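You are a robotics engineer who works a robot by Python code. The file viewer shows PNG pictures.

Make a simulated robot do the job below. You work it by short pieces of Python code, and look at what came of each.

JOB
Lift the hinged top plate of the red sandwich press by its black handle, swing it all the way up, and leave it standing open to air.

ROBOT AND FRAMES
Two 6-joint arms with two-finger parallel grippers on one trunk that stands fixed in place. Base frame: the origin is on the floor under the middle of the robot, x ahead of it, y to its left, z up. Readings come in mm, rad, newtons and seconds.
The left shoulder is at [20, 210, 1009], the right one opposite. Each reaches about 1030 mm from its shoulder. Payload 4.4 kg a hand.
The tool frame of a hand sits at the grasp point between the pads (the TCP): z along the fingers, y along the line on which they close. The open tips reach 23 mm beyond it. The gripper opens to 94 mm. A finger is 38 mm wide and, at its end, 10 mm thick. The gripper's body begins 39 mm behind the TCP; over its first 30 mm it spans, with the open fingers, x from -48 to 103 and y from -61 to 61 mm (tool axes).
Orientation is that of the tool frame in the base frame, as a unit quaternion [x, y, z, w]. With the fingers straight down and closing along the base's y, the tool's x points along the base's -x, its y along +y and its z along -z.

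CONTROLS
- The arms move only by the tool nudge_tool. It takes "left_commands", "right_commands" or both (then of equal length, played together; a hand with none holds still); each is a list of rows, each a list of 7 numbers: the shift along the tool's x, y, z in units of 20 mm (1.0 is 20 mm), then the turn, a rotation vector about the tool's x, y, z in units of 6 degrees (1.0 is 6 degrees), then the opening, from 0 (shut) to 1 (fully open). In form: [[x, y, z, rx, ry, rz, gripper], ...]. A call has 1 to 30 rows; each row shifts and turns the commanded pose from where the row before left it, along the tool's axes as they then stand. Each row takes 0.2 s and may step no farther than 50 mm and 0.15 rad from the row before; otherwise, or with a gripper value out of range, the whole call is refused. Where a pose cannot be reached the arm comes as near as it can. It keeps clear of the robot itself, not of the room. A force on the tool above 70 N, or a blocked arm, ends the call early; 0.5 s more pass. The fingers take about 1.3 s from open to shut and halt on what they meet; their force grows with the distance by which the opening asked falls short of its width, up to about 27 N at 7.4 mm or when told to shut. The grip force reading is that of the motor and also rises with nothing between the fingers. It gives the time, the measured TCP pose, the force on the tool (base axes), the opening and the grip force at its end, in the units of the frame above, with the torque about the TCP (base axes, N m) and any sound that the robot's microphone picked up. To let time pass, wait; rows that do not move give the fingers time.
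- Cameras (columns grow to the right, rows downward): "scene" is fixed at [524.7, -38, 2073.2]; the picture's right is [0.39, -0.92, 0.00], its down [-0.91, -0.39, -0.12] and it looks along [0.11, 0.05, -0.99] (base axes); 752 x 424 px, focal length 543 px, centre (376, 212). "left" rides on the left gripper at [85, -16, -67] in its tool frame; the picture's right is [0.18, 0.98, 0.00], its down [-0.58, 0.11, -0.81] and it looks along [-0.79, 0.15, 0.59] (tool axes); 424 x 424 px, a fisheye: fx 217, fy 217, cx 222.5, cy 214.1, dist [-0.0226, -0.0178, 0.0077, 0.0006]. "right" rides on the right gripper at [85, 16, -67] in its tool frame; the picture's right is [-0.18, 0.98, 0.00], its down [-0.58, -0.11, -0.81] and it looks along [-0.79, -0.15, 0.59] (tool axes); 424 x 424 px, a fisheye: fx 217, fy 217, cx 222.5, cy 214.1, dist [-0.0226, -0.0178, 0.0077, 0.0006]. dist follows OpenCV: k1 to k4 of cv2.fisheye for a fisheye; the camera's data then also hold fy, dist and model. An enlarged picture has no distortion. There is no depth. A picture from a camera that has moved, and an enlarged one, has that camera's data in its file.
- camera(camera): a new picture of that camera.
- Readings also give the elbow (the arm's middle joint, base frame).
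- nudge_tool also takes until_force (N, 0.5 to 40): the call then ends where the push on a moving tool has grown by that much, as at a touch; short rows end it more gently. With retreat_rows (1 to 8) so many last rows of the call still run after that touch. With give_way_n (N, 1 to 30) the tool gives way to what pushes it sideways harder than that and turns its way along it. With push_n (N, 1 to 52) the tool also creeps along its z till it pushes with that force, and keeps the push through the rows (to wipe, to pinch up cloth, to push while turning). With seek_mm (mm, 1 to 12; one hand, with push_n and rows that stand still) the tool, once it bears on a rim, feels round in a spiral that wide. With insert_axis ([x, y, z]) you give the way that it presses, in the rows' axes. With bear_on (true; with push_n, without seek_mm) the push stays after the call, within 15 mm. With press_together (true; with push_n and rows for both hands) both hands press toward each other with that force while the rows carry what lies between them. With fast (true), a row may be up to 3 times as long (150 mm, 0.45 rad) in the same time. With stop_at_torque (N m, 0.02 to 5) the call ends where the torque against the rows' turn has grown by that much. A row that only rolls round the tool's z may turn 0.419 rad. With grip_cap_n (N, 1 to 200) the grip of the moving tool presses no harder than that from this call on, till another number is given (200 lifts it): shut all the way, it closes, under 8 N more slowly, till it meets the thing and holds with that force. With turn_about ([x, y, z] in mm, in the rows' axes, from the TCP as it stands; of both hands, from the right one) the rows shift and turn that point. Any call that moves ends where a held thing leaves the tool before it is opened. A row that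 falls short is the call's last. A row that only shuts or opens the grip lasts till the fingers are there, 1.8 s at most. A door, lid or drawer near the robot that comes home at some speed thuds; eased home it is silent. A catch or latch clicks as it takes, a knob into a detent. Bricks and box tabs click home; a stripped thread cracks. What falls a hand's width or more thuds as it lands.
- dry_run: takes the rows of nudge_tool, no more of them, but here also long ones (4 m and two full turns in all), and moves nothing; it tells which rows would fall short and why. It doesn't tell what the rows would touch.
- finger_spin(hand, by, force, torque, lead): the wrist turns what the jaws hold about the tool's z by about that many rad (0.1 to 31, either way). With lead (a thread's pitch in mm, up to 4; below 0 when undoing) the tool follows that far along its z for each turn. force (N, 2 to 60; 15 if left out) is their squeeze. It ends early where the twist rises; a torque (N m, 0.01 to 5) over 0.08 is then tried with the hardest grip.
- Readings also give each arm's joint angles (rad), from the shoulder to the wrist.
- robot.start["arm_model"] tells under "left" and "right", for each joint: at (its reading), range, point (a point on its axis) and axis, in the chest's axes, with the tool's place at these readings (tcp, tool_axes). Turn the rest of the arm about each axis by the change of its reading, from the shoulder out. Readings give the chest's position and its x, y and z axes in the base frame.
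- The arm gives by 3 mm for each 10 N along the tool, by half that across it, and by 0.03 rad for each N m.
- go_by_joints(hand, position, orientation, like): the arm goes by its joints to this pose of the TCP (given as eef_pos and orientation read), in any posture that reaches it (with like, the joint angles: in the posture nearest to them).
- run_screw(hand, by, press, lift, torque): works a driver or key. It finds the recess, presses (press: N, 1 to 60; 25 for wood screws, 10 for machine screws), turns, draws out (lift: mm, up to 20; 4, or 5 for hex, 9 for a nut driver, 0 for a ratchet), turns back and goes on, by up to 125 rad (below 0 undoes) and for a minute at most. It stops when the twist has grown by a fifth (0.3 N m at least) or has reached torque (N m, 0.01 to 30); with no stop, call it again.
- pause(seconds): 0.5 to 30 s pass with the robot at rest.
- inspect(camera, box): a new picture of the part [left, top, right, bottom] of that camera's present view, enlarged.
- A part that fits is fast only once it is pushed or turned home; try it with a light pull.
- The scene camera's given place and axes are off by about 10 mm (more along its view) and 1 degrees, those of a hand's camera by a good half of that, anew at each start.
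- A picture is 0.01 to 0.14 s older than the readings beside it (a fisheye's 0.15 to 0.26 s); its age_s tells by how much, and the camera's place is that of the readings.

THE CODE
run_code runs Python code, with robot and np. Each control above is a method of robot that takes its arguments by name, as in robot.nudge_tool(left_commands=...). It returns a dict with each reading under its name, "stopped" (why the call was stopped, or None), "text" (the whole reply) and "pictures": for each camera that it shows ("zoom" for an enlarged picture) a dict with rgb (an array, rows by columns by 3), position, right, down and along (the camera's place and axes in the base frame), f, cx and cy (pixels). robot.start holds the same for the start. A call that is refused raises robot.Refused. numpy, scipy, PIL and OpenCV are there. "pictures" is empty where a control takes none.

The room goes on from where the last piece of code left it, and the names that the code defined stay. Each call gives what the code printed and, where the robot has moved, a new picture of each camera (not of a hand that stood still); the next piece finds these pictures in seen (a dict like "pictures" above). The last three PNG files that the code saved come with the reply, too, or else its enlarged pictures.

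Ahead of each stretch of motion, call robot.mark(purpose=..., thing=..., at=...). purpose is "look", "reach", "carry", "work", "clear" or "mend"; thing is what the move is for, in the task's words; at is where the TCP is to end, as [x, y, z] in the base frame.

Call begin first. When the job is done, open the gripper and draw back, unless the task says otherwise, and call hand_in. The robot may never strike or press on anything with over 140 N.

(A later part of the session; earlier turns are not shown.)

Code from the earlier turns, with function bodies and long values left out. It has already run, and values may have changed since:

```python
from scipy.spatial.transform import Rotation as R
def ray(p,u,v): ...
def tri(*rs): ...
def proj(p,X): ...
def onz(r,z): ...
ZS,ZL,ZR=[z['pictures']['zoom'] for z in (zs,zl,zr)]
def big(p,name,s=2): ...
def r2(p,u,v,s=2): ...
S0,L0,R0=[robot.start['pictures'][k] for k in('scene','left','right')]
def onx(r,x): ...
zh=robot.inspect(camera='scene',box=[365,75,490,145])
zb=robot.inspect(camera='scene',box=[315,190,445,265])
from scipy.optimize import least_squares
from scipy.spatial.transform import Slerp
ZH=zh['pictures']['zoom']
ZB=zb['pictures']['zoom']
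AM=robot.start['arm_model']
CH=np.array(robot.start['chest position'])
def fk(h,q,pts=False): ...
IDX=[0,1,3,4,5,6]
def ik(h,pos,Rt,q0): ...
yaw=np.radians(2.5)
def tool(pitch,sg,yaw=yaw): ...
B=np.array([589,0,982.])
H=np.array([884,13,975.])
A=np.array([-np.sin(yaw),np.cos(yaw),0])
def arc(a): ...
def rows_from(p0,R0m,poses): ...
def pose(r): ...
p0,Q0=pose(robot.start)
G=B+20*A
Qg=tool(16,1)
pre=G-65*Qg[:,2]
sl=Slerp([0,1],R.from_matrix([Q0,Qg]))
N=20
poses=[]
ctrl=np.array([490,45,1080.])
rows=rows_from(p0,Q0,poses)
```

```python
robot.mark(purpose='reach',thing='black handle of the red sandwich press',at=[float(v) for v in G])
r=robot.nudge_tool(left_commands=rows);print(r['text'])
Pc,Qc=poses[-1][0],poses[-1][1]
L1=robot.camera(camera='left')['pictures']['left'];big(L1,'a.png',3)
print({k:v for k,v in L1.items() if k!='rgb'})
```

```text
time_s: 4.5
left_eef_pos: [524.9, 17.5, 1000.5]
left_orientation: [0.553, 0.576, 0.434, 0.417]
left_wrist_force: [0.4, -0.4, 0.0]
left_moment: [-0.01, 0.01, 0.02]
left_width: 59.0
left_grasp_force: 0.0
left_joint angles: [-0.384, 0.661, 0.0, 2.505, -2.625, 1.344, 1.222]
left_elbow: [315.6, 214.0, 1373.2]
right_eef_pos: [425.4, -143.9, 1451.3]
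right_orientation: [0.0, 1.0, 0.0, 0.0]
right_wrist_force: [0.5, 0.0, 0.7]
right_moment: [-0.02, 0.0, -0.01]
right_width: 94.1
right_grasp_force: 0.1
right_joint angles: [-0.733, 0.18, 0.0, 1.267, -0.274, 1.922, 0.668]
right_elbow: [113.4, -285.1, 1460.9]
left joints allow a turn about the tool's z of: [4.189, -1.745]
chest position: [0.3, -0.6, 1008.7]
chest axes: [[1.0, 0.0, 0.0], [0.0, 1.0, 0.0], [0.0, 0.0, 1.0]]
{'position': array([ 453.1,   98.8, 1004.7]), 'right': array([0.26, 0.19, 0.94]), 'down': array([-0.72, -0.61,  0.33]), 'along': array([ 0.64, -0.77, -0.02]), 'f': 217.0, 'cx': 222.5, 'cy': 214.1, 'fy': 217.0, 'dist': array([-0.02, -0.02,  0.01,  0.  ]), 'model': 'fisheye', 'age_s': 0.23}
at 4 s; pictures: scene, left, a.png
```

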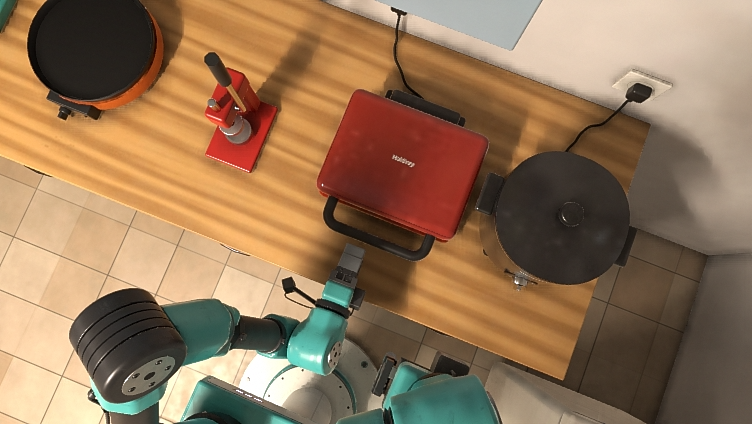

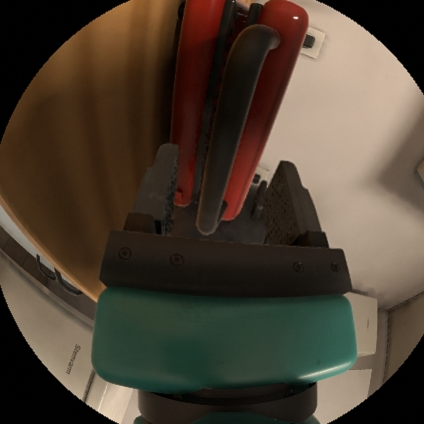

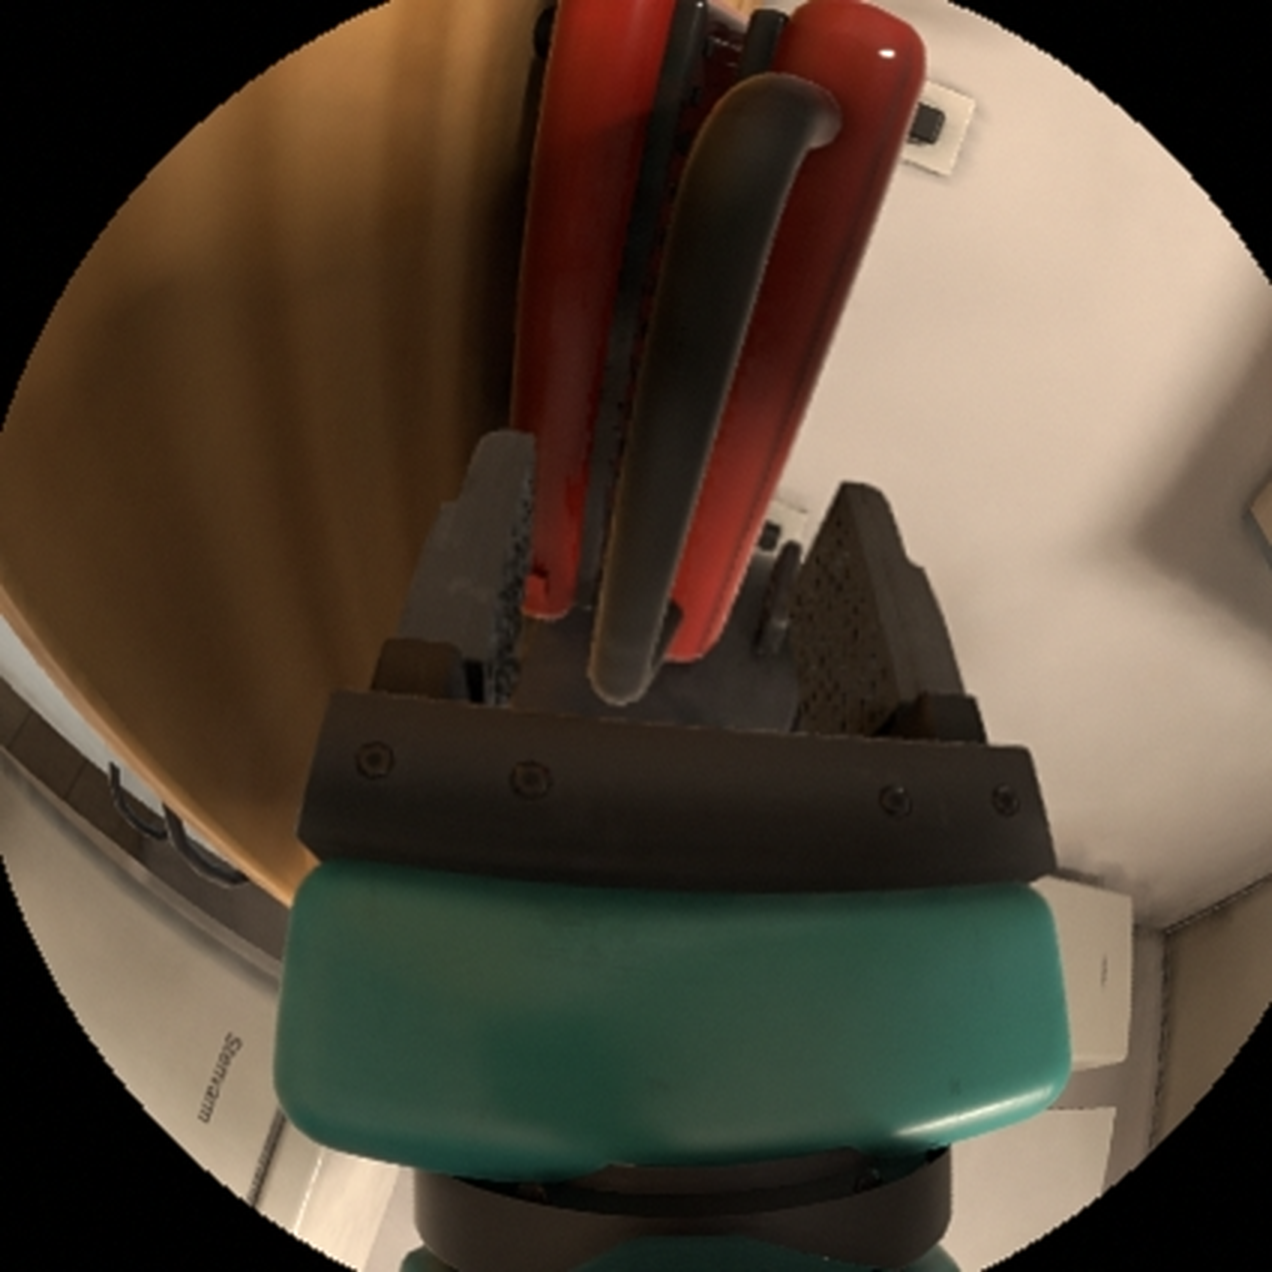

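```python
F=np.array([np.cos(yaw),np.sin(yaw),0])
def onpl(r,P0,n):
    o,d=r;return o+d*((np.array(P0)-o)@n)/(d@n)
for q in [(660,270),(762,280),(637,400),(722,420),(617,520),(692,530),(603,600),(671,610)]:
    print(q,onpl(r2(L1,*q,3),B,F).round(1))
print('root',onpl(r2(L1,806,113,3),[641,0,0],F),onpl(r2(L1,660,630,3),[641,0,0],F))
for n,q,x in [('lid top',(850,290),655),('lid top',(925,55),655),('lid bot',(778,50),650),('plate up bot',(746,50),650),('plate low top',(700,50),650),('base top',(668,50),650),('base bot',(545,80),650),('foot',(533,35),665)]:
    print(n,onpl(r2(L1,*q,3),[x,0,0],F).round(1))
# bar axis from tangent planes of the three hand views
def plane(p,a,b,s):
    o,d1=r2(p,*a,s);_,d2=r2(p,*b,s);n=np.cross(d1,d2);return o,n/np.linalg.norm(n)
pl=[plane(L1,(711,275),(637,605),3),plane(ZL,(400,315),(660,360),2),plane(ZR,(200,348),(500,278),2),plane(ZB,(150,209.5),(530,362.5),1)]
for y in(-70,20,70):
  for sel in([0,1],[0,2],[0,3]):
    M=np.array([[pl[i][1][0],pl[i][1][2]] for i in sel]);b=np.array([pl[i][1]@pl[i][0]-pl[i][1][1]*y for i in sel])
    print(y,sel,np.linalg.solve(M,b),end=' ')
  print()
z=robot.inspect(camera='left',box=[190,0,320,110])
z2=robot.inspect(camera='scene',box=[290,190,450,300])
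ZB2=z2['pictures']['zoom']
p,Q=pose(r)
print([proj(ZB2,p+Q@np.array(v)).round(1) for v in[(19,35,23),(-19,35,23)]],Q)
```

```text
(660, 270) [586.6  54.2 974.6]
(762, 280) [586.4  58.5 995.9]
(637, 400) [588.2  19.4 975.2]
(722, 420) [588.1  21.2 996.1]
(617, 520) [589.9 -21.1 975.6]
(692, 530) [589.7 -15.7 996.7]
(603, 600) [591.5 -56.9 975.5]
(671, 610) [591.2 -50.6 997.5]
root [636.79  96.38 990.91] [ 646.48 -125.47  992.43]
lid top [ 653.    44.9 1017.8]
lid top [ 649.5  127.1 1015.5]
lid bot [645.  113.6 978.4]
plate up bot [645.1 111.3 970.1]
plate low top [645.3 108.4 957.9]
base top [645.3 106.7 949.1]
base bot [646.   92.  913.9]
foot [660.3 108.5 900.1]
-70 [0, 1] [591.42 986.96] -70 [0, 2] [589.09 987.31] -70 [0, 3] [590.27 987.13] 
20 [0, 1] [588.69 985.73] 20 [0, 2] [586.21 986.11] 20 [0, 3] [588.34 985.79] 
70 [0, 1] [587.17 985.05] 70 [0, 2] [584.62 985.44] 70 [0, 3] [587.27 985.04] 
[array([284.3, 216.2]), array([355.3, 243.4])] [[-0.04  0.28  0.96]
 [ 1.    0.01  0.04]
 [-0.    0.96 -0.28]]
at 4 s; pictures: 012_zoom.png, 013_zoom.png
```

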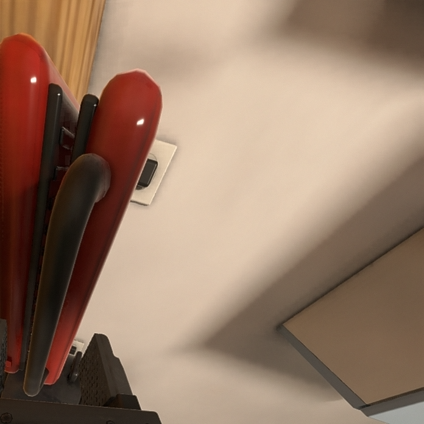

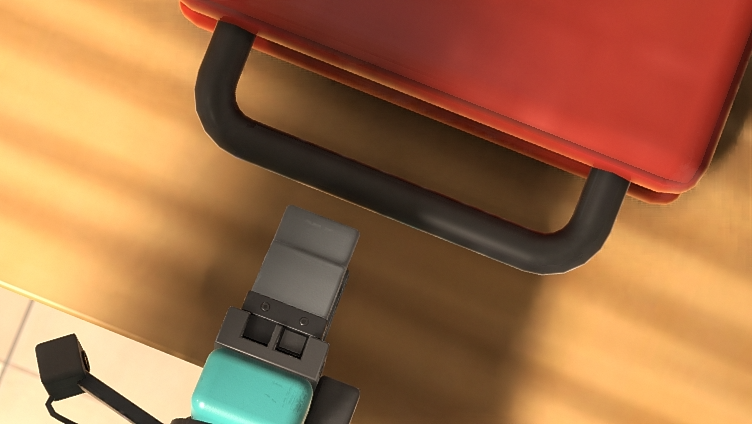

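```python
yaw=np.radians(1.9);F=np.array([np.cos(yaw),np.sin(yaw),0]);A=np.array([-np.sin(yaw),np.cos(yaw),0])
G=np.array([586.5,20,985.5]);Qg=tool(16,1,yaw)
sl=Slerp([0,1],R.from_matrix([Qc,Qg]))
ps=[(Pc+(G-Pc)*s,sl(s).as_matrix(),g) for s,g in [(.12,.62),(.35,.6),(.62,.56),(.84,.5),(.96,.45),(1,.4)]]+[(G,Qg,0)]
robot.mark(purpose='reach',thing='black handle of the red sandwich press',at=[float(v) for v in G])
r=robot.nudge_tool(left_commands=rows_from(Pc,Qc,ps),grip_cap_n=20);print(r['text'])
Pc,Qc=G.copy(),Qg
L2=robot.camera(camera='left')['pictures']['left'];big(L2,'a.png',3)
```

```text
time_s: 7.3
left_eef_pos: [585.7, 20.0, 984.7]
left_orientation: [0.557, 0.573, 0.431, 0.42]
left_wrist_force: [-3.1, 2.2, -0.4]
left_moment: [-0.15, 0.07, -0.06]
left_width: 21.9
left_grasp_force: 16.4
left_joint angles: [-0.304, 0.728, 0.0, 2.353, -2.705, 1.262, 1.183]
left_elbow: [345.2, 227.8, 1344.0]
right_eef_pos: [425.3, -143.8, 1451.4]
right_orientation: [0.0, 1.0, 0.0, 0.0]
right_wrist_force: [1.0, -0.2, -1.4]
right_moment: [0.01, 0.0, -0.02]
right_width: 94.1
right_grasp_force: 0.0
right_joint angles: [-0.733, 0.18, 0.0, 1.267, -0.274, 1.922, 0.668]
right_elbow: [113.4, -285.1, 1460.9]
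left joints allow a turn about the tool's z of: [4.189, -1.745]
chest position: [0.2, -0.6, 1008.7]
chest axes: [[1.0, 0.0001, 0.0], [-0.0001, 1.0, 0.0], [0.0, 0.0, 1.0]]
at 7 s; pictures: scene, left, a.png
```

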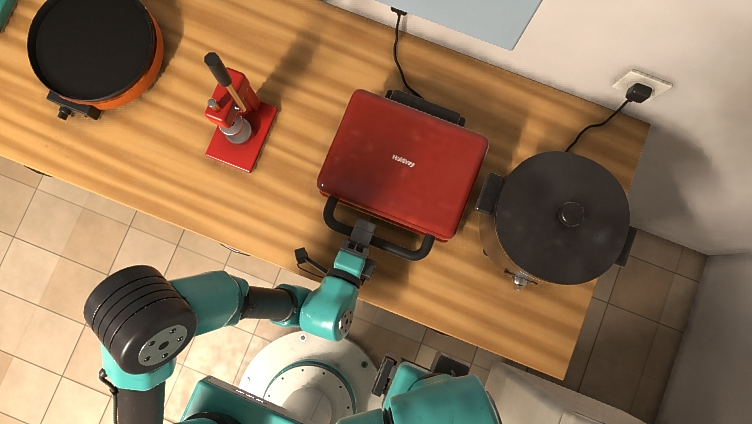

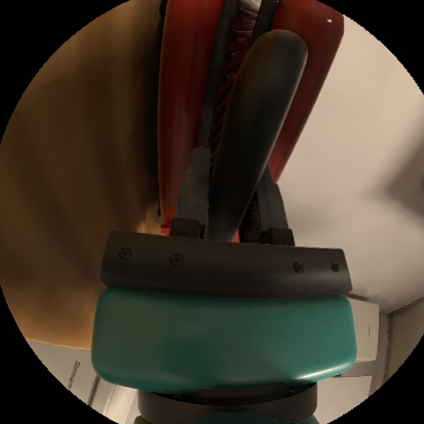

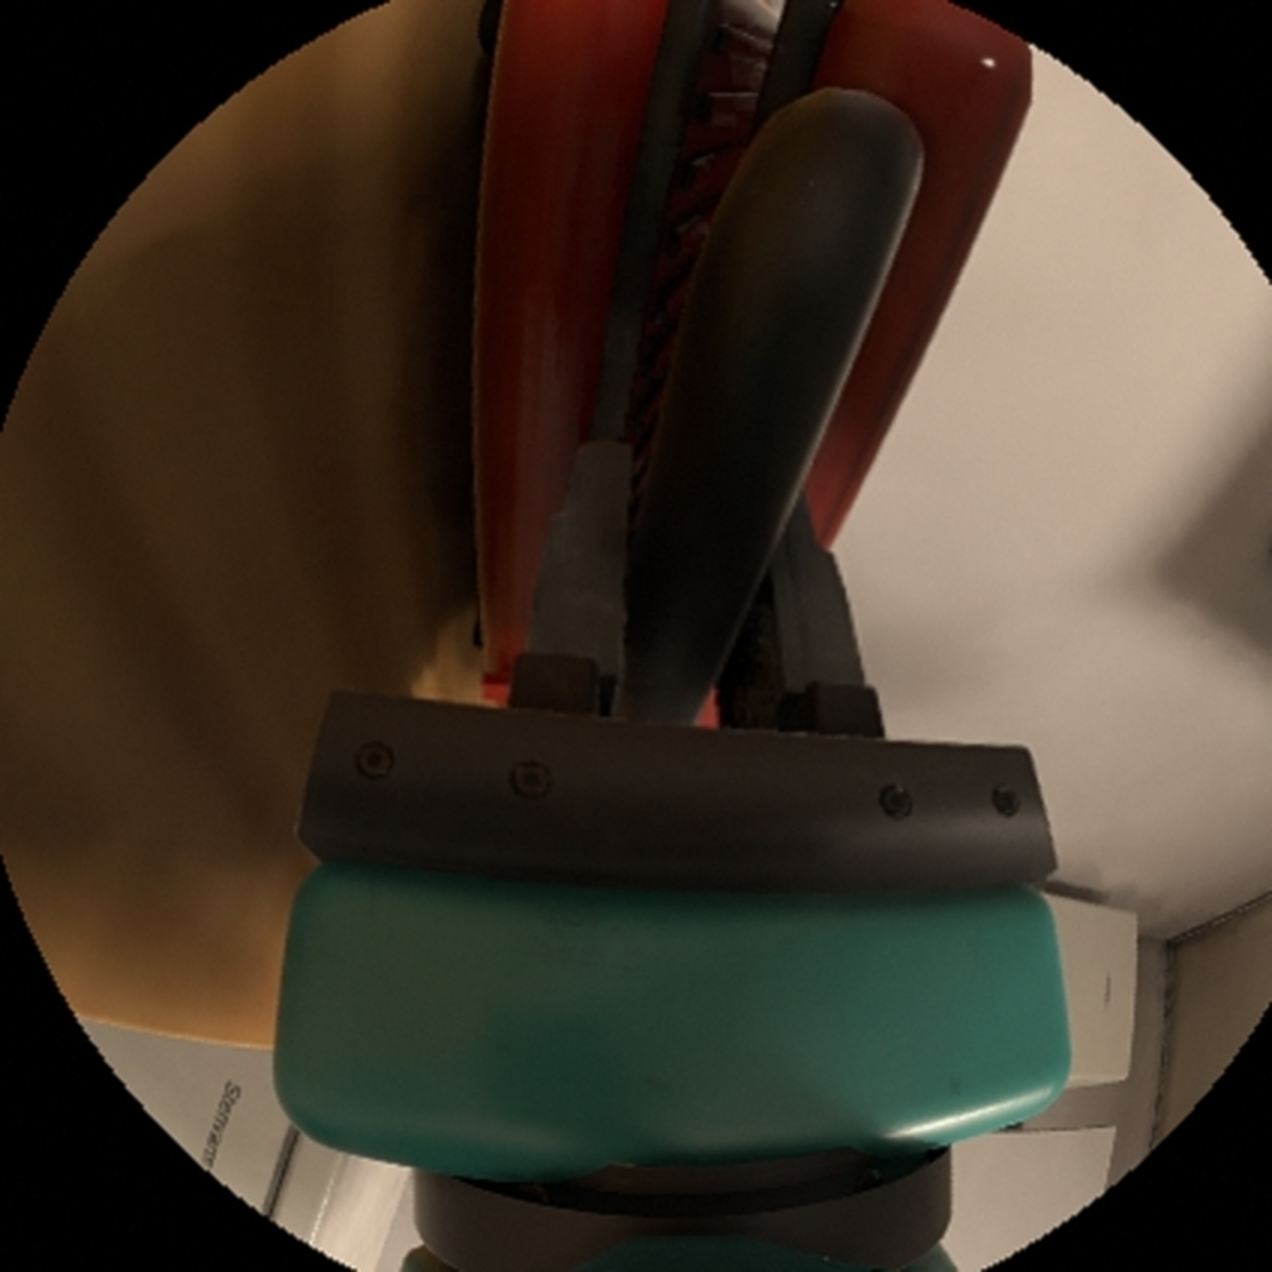

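```python
H=G+F*294;H[2]=967
def arc(a,H_=None):
    H_=H if H_ is None else H_
    return H_+R.from_rotvec(A*np.radians(a)).apply(G-H_)
def rep(r,a):
    p,Q=pose(r);f=np.array(r['left_wrist_force']);e=arc(a)-H;e/=np.linalg.norm(e);t=np.cross(A,e)
    print('stopped',r['stopped'],'pos',p,'err',p-Pc,'F',f,'rad/tan/ax',f@e,f@t,f@A,'M',r['left_moment'],'w',r['left_width'],r['left_grasp_force'],r['left_joint angles'])
    print([l for l in r['text'].split('\n') if not l.startswith(('left','right','chest','time'))])
ps=[(arc(a),tool(16+a*0.16,1,yaw),0) for a in (0.7,2.2,4.5,7.5,10.5,13.5,16.5,19.5,22,24,25)]
robot.mark(purpose='work',thing='top plate of the red sandwich press',at=[float(v) for v in arc(100)])
r=robot.nudge_tool(left_commands=rows_from(Pc,Qc,ps));Pc,Qc=ps[-1][:2];rep(r,25)
L3=robot.camera(camera='left')['pictures']['left'];big(L3,'a.png',3)
S3=robot.inspect(camera='scene',box=[290,70,520,280])['pictures']['zoom'];big(S3,'b.png')
```

```text
stopped None pos [ 620.4   20.5 1107.4] err [-1.44 -0.67 -0.62] F [-4.4  4.1 -2. ] rad/tan/ax 2.7842280830863446 -3.7960097062849694 4.24362867027072 M [0.06, 0.07, -0.17] w 21.9 16.3 [-0.384, 0.511, 0.0, 2.213, -2.48, 0.904, 0.935]
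[]
at 10 s; pictures: scene, left, a.png, b.png
```

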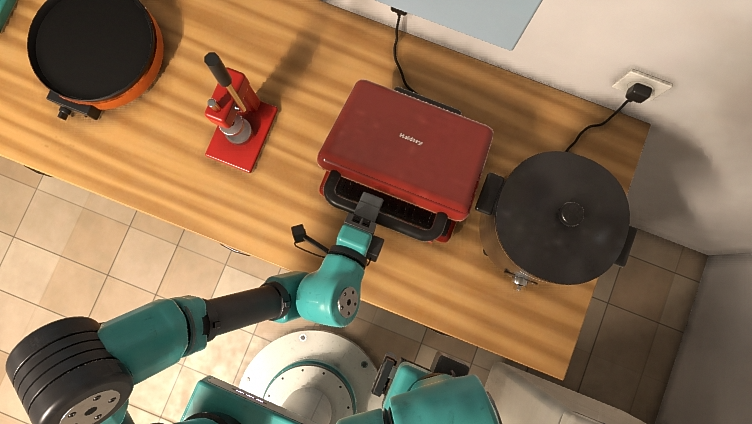

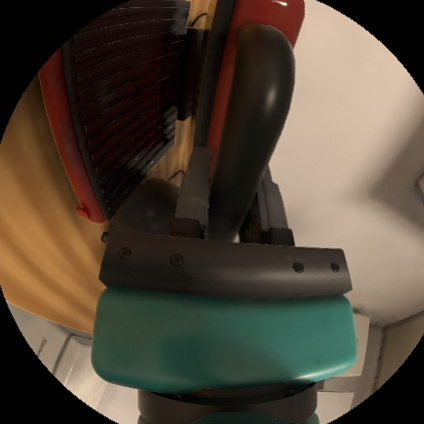

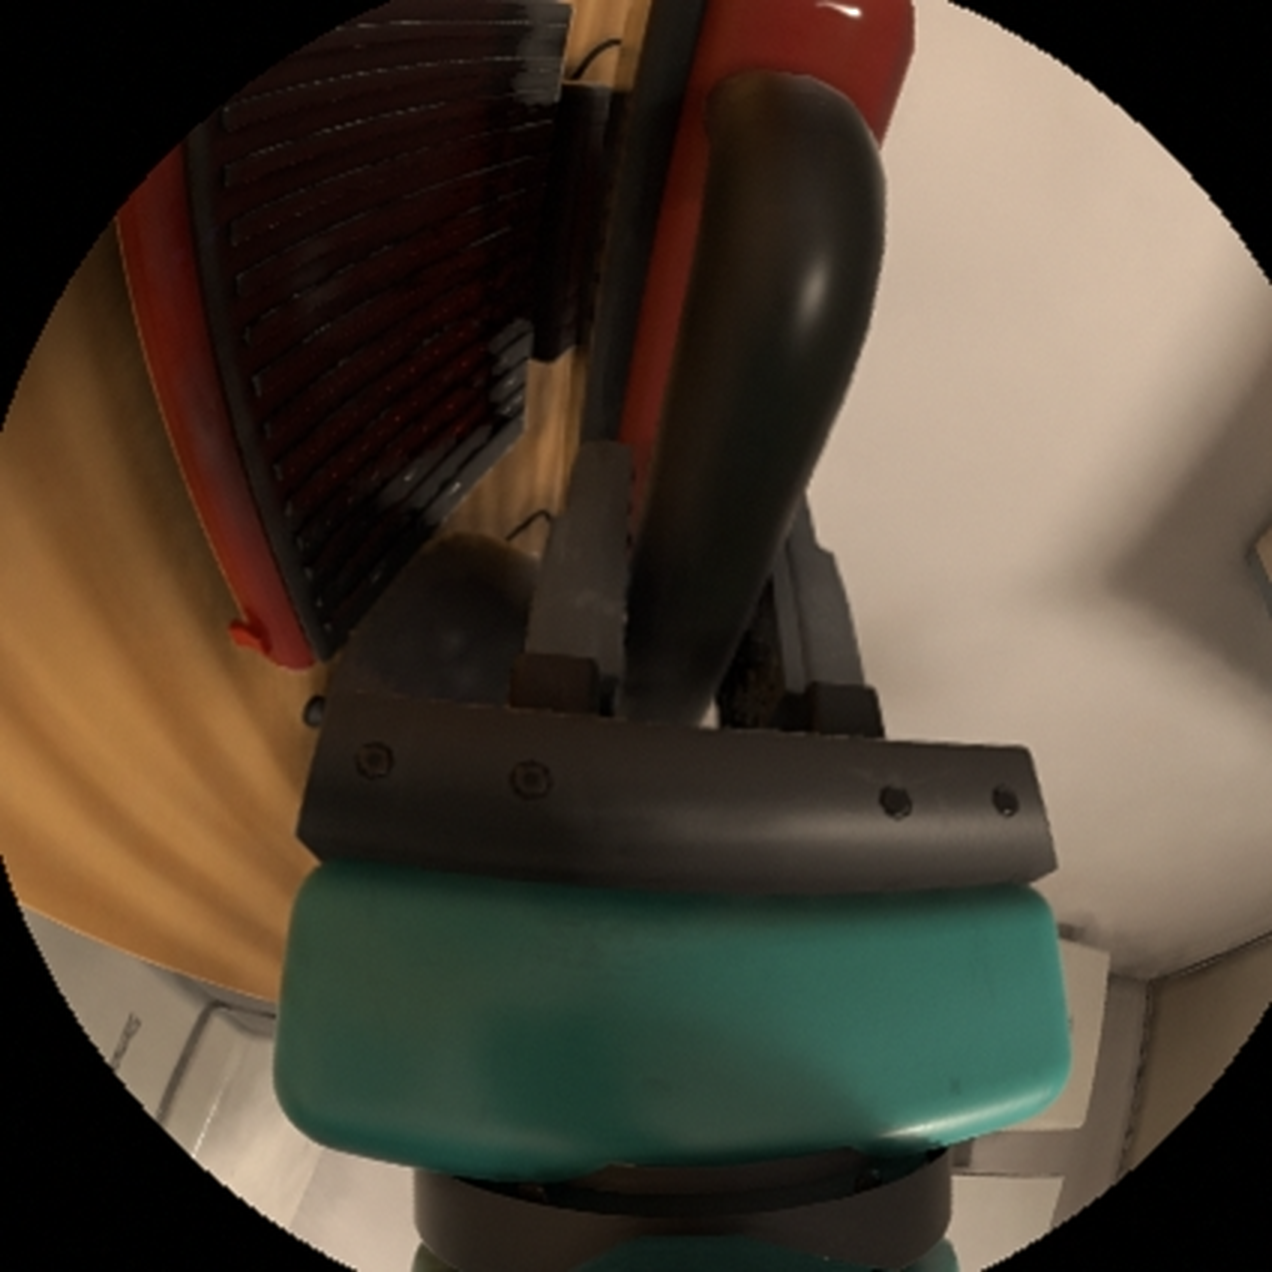

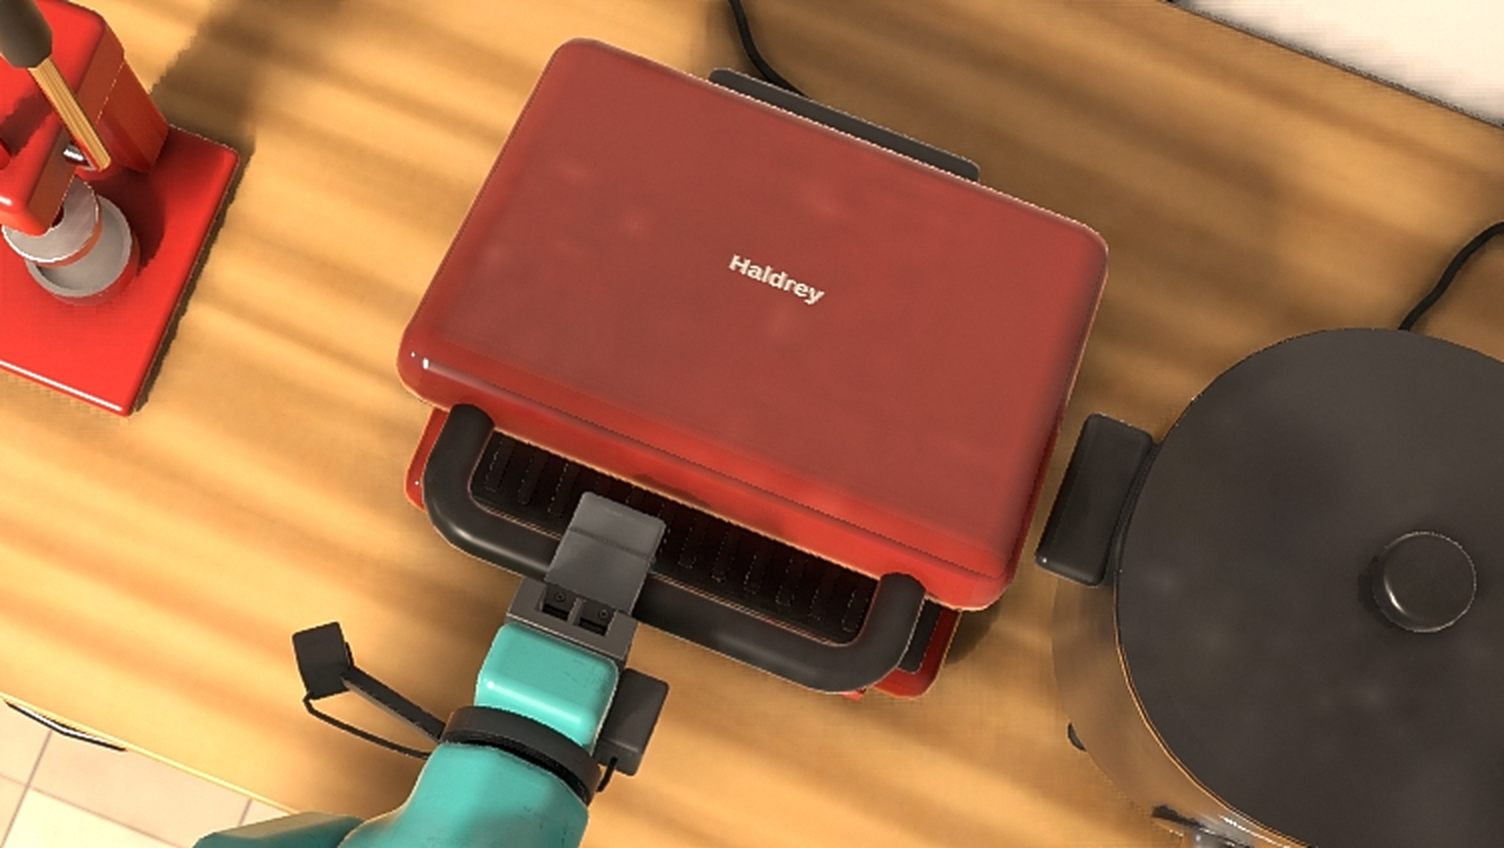

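```python
def pit(a): return float(np.interp(a,[0,25,60,80,100,112],[16,20,20,17,9,5]))
def dy(a): return A*float(np.interp(a,[25,60,110],[0,1.0,1.5]))
ps=[(arc(a)+dy(a),tool(pit(a),1,yaw),0) for a in (26.2,28.5,31.5,35,38.5,42,45.5,49,52.5,55.5,58.2,60)]
r=robot.nudge_tool(left_commands=rows_from(Pc,Qc,ps));Pc,Qc=ps[-1][:2];rep(r,60)
L4=robot.camera(camera='left')['pictures']['left'];big(L4,'a.png',3)
S4=robot.inspect(camera='scene',box=[290,70,520,280])['pictures']['zoom'];big(S4,'b.png')
```

```text
stopped None pos [ 749.5   23.8 1233.4] err [ 0.1  -2.6   2.54] F [-2.3 -6.9 -0.5] rad/tan/ax 0.6759362947280854 -2.4862417130595915 -6.819949579704515 M [0.09, 0.17, 0.11] w 21.9 16.6 [-0.396, 0.559, 0.0, 1.745, -2.119, 0.621, 0.463]
[]
at 13 s; pictures: scene, left, a.png, b.png
```

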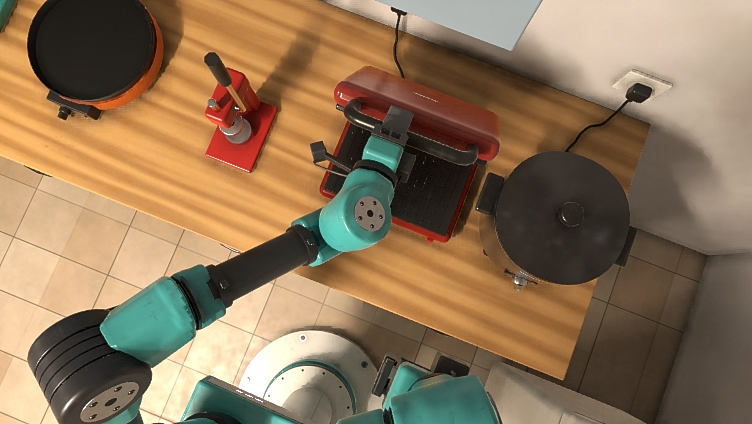

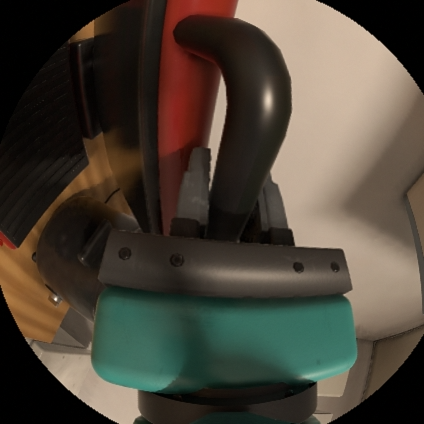

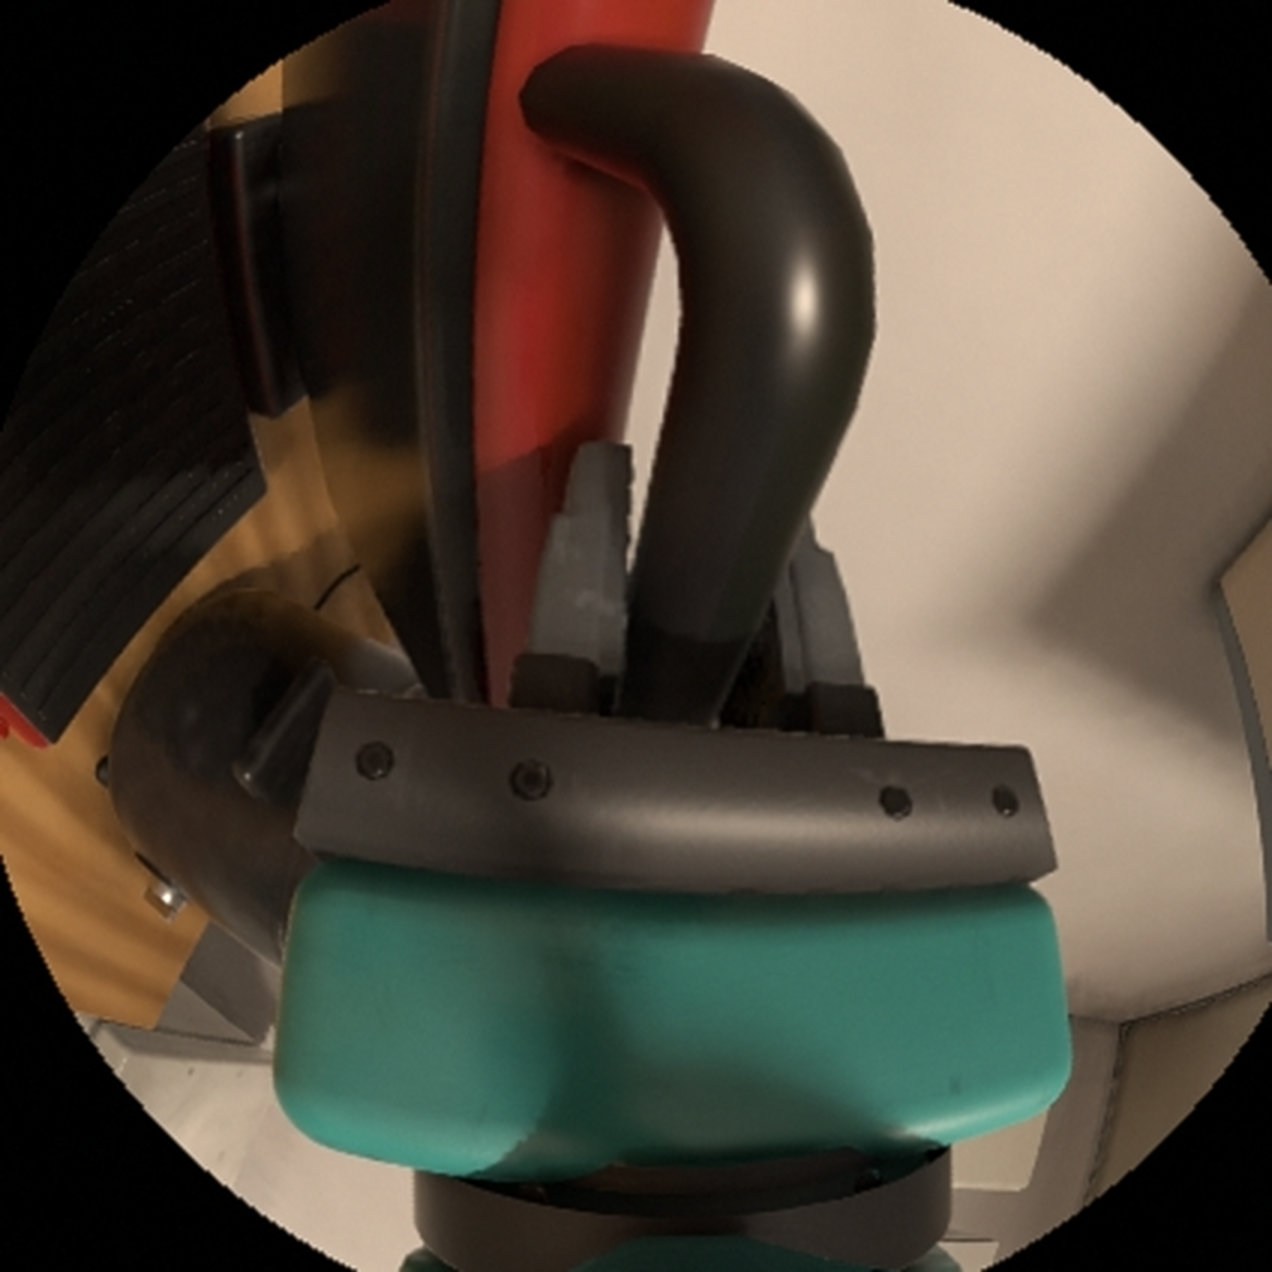

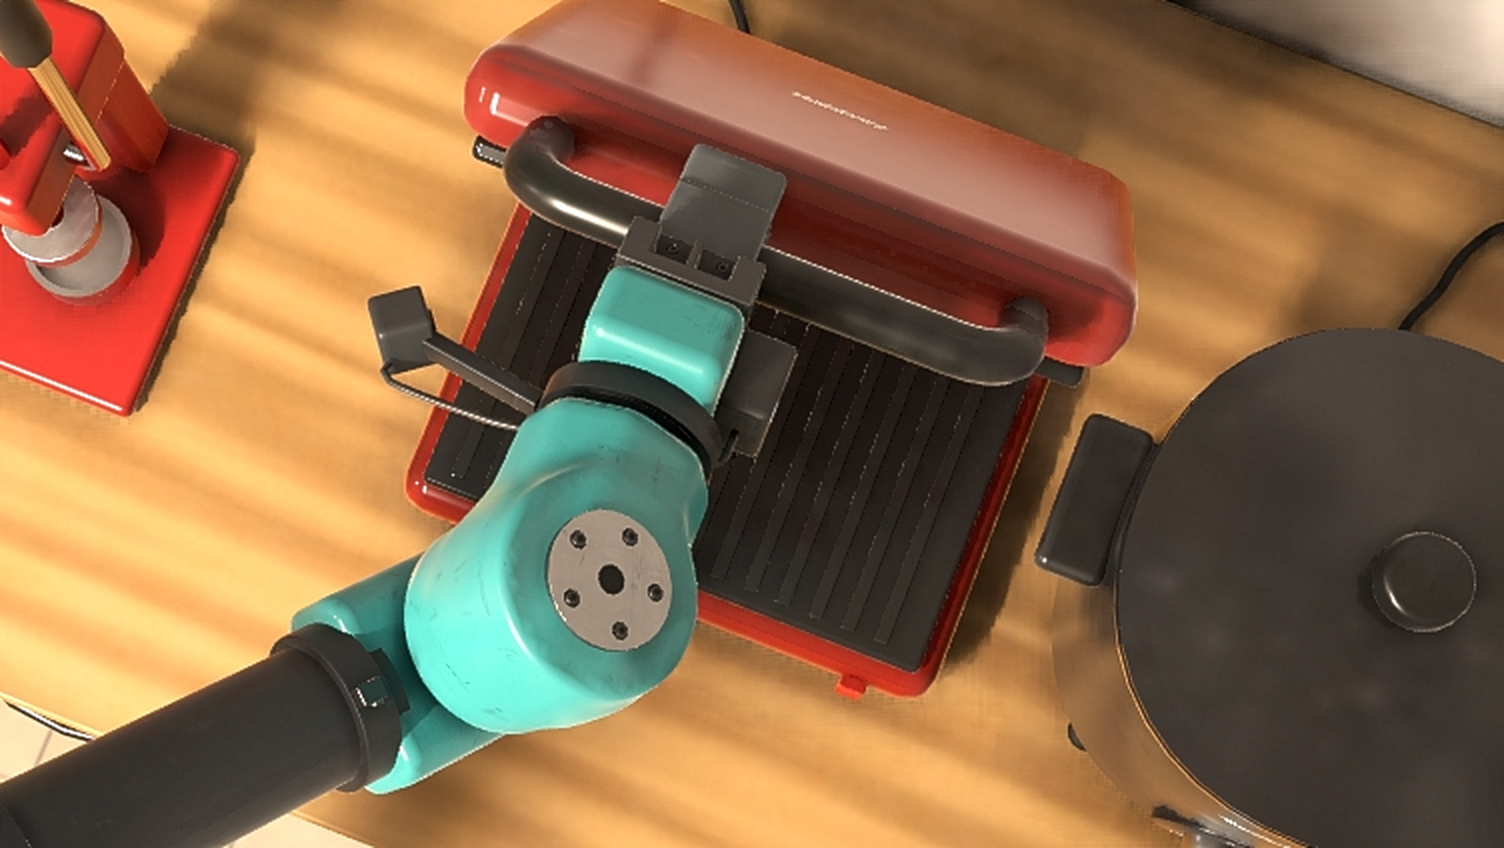

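```python
def dy(a): return A*float(np.interp(a,[60,70,85,110],[1.0,-0.2,-0.8,-1.2]))
ps=[(arc(a)+dy(a),tool(pit(a),1,yaw),0) for a in (61.2,63.5,66.5,70,73.5,77,80,82.5,84)]
r=robot.nudge_tool(left_commands=rows_from(Pc,Qc,ps));Pc,Qc=ps[-1][:2];rep(r,84)
L5=robot.camera(camera='left')['pictures']['left'];big(L5,'a.png',3)
S5=robot.inspect(camera='scene',box=[290,20,520,260])['pictures']['zoom'];big(S5,'b.png')
ps=[(arc(a)+dy(a),tool(pit(a),1,yaw),0) for a in np.arange(85,114.1,1)]
print(robot.dry_run(left_commands=rows_from(Pc,Qc,ps))['text'])
```

```text
stopped None pos [ 866.1   27.5 1266.1] err [-1.94 -1.08  4.78] F [-1.1 -0.6  6.3] rad/tan/ax 6.341335821256474 -0.8545562593168378 -0.5631994333376754 M [0.09, 0.24, 0.06] w 21.9 16.7 [-0.353, 0.77, 0.0, 1.299, -1.991, 0.506, 0.23]
[]
left hand would fall short: row 27, 28, 29, 30 (row 27: the arm is stretched; short by 7.0 mm and 0.0 rad; no clear posture reaches the last pose from here)
at 15 s; pictures: scene, left, a.png, b.png
```

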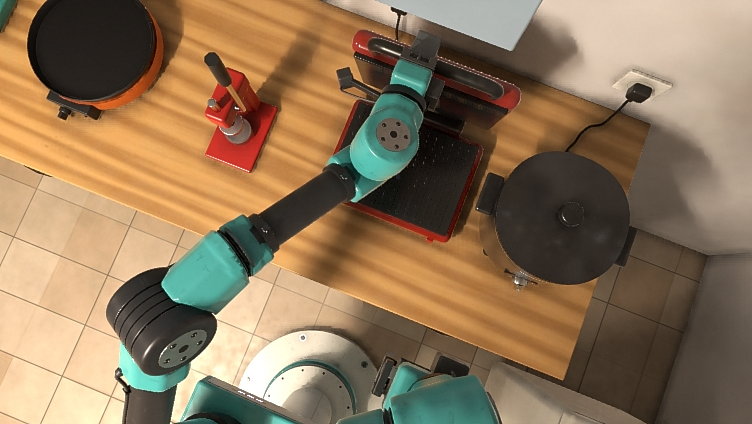

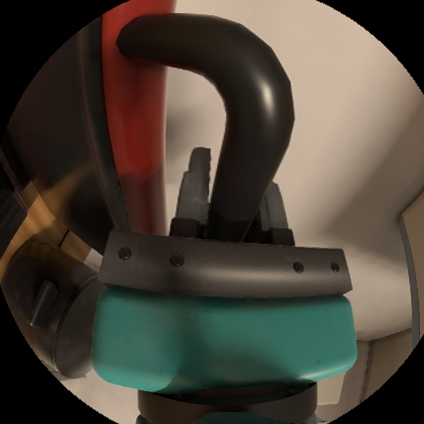

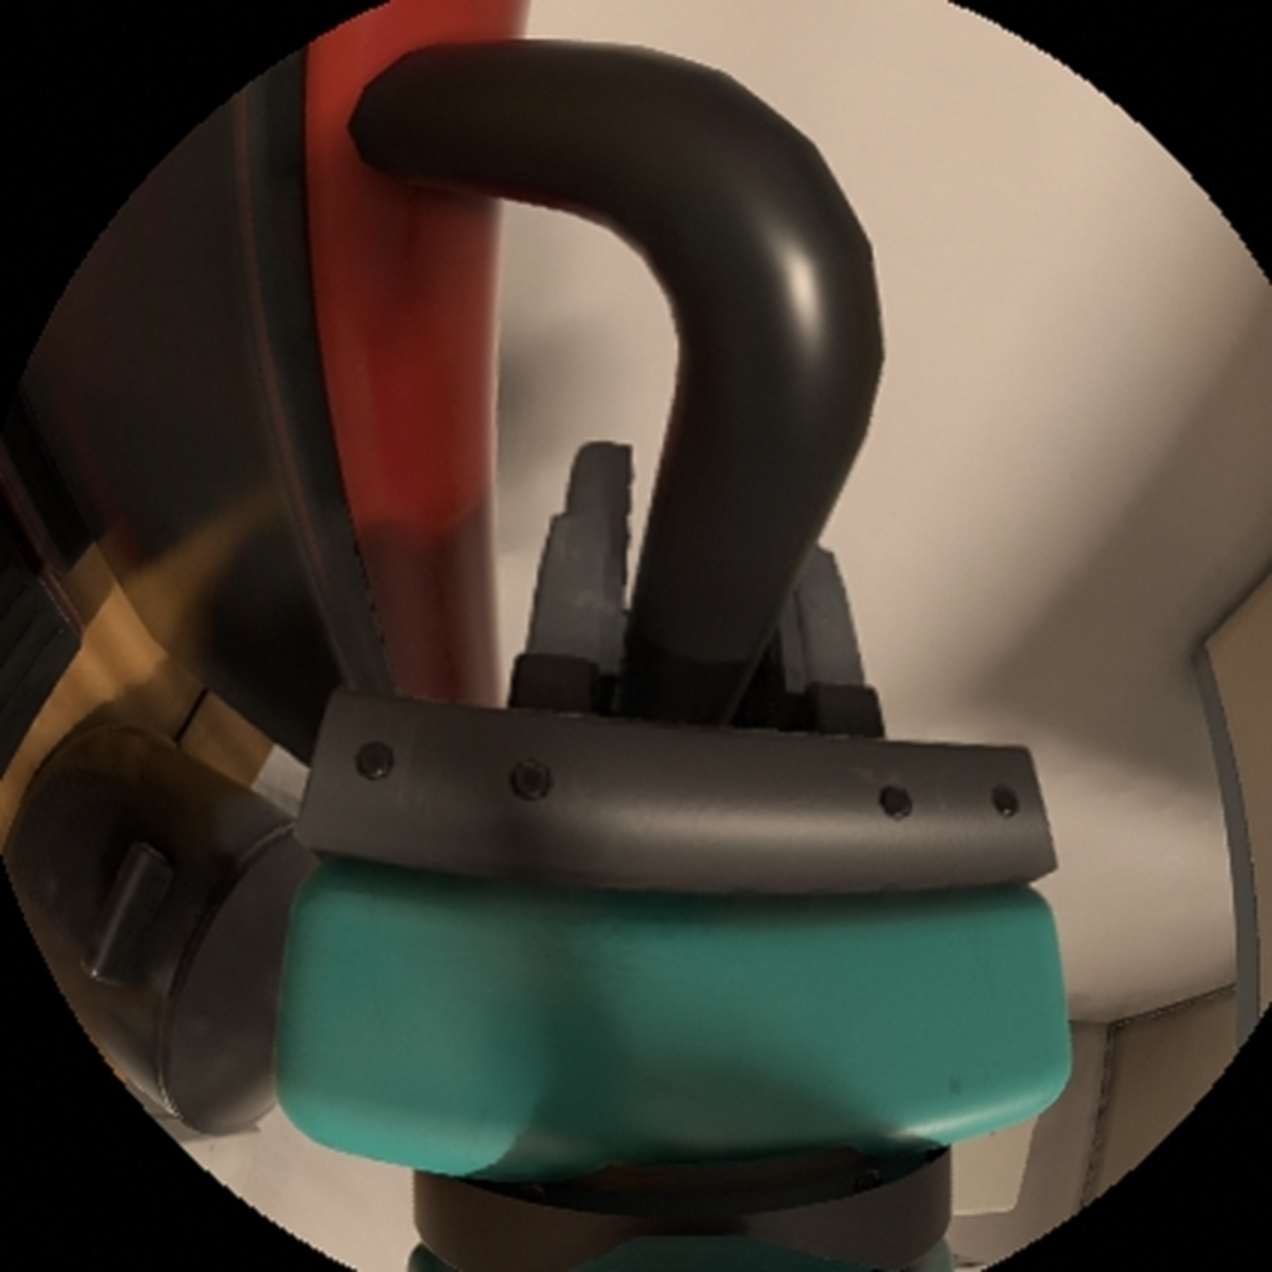

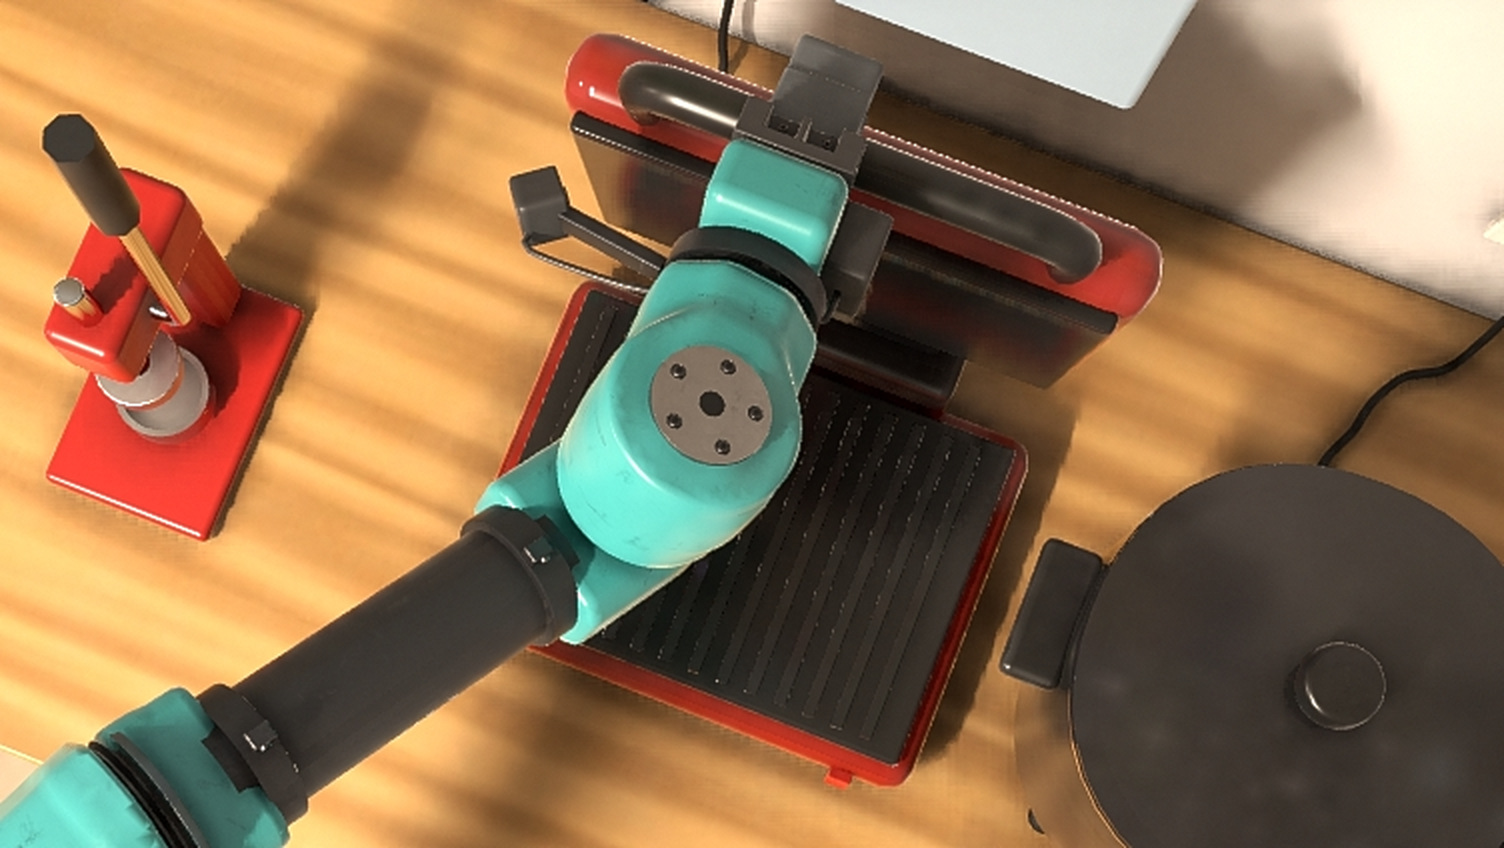

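```python
p,Q=pose(r);print('pitch',np.degrees(np.arcsin(-Q[2,2])),pit(84))
H2=H+F*8;H2=H2+A*((p-H2)@A)
def arc2(b): return H2+R.from_rotvec(A*np.radians(b)).apply(p-H2)
def Q2(b): return R.from_rotvec(-A*np.radians(b*0.42)).as_matrix()@Q
ps=[(arc2(b)+np.array([0,0,0.02*b]),Q2(b),0) for b in np.arange(1,25.1,1)]
rows=rows_from(p,Q,ps);d=robot.dry_run(left_commands=rows)['text'];print(d,ps[-1][0])
if 'every row' not in d: rows=rows[:-1]
robot.mark(purpose='work',thing='top plate of the red sandwich press',at=[float(v) for v in arc2(20)])
r=robot.nudge_tool(left_commands=rows,until_force=6);print(r['text'])
L6=robot.camera(camera='left')['pictures']['left'];big(L6,'a.png',3)
S6=robot.inspect(camera='scene',box=[290,0,540,260])['pictures']['zoom'];big(S6,'b.png')
```

```text
pitch 15.623542143512747 15.4
every row is in reach [ 994.52   31.76 1248.  ]
time_s: 16.0
left_eef_pos: [870.1, 28.7, 1265.6]
left_orientation: [0.555, 0.567, 0.437, 0.423]
left_wrist_force: [1.3, -0.7, -1.8]
left_moment: [0.0, -0.12, -0.12]
left_width: 21.9
left_grasp_force: 15.9
left_joint angles: [-0.349, 0.78, 0.0, 1.283, -2.004, 0.503, 0.237]
left_elbow: [353.5, 200.7, 1336.6]
right_eef_pos: [425.3, -143.9, 1451.3]
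right_orientation: [0.0, 1.0, 0.0, 0.0]
right_wrist_force: [0.0, -0.3, 0.5]
right_moment: [-0.01, 0.05, -0.02]
right_width: 94.1
right_grasp_force: 0.0
right_joint angles: [-0.733, 0.18, 0.0, 1.267, -0.274, 1.922, 0.668]
right_elbow: [106.9, -286.2, 1462.7]
left joints allow a turn about the tool's z of: [3.142, -2.793]
chest position: [0.2, -0.6, 1008.7]
chest axes: [[1.0, 0.0, 0.0], [0.0, 1.0, 0.0], [0.0, 0.0, 1.0]]
stopped in row 2 (left hand): the force on the tool changed by as much as was asked; the commanded pose now lies on the row's line, as far along as the tool got
at 16 s; pictures: scene, left, a.png, b.png
```

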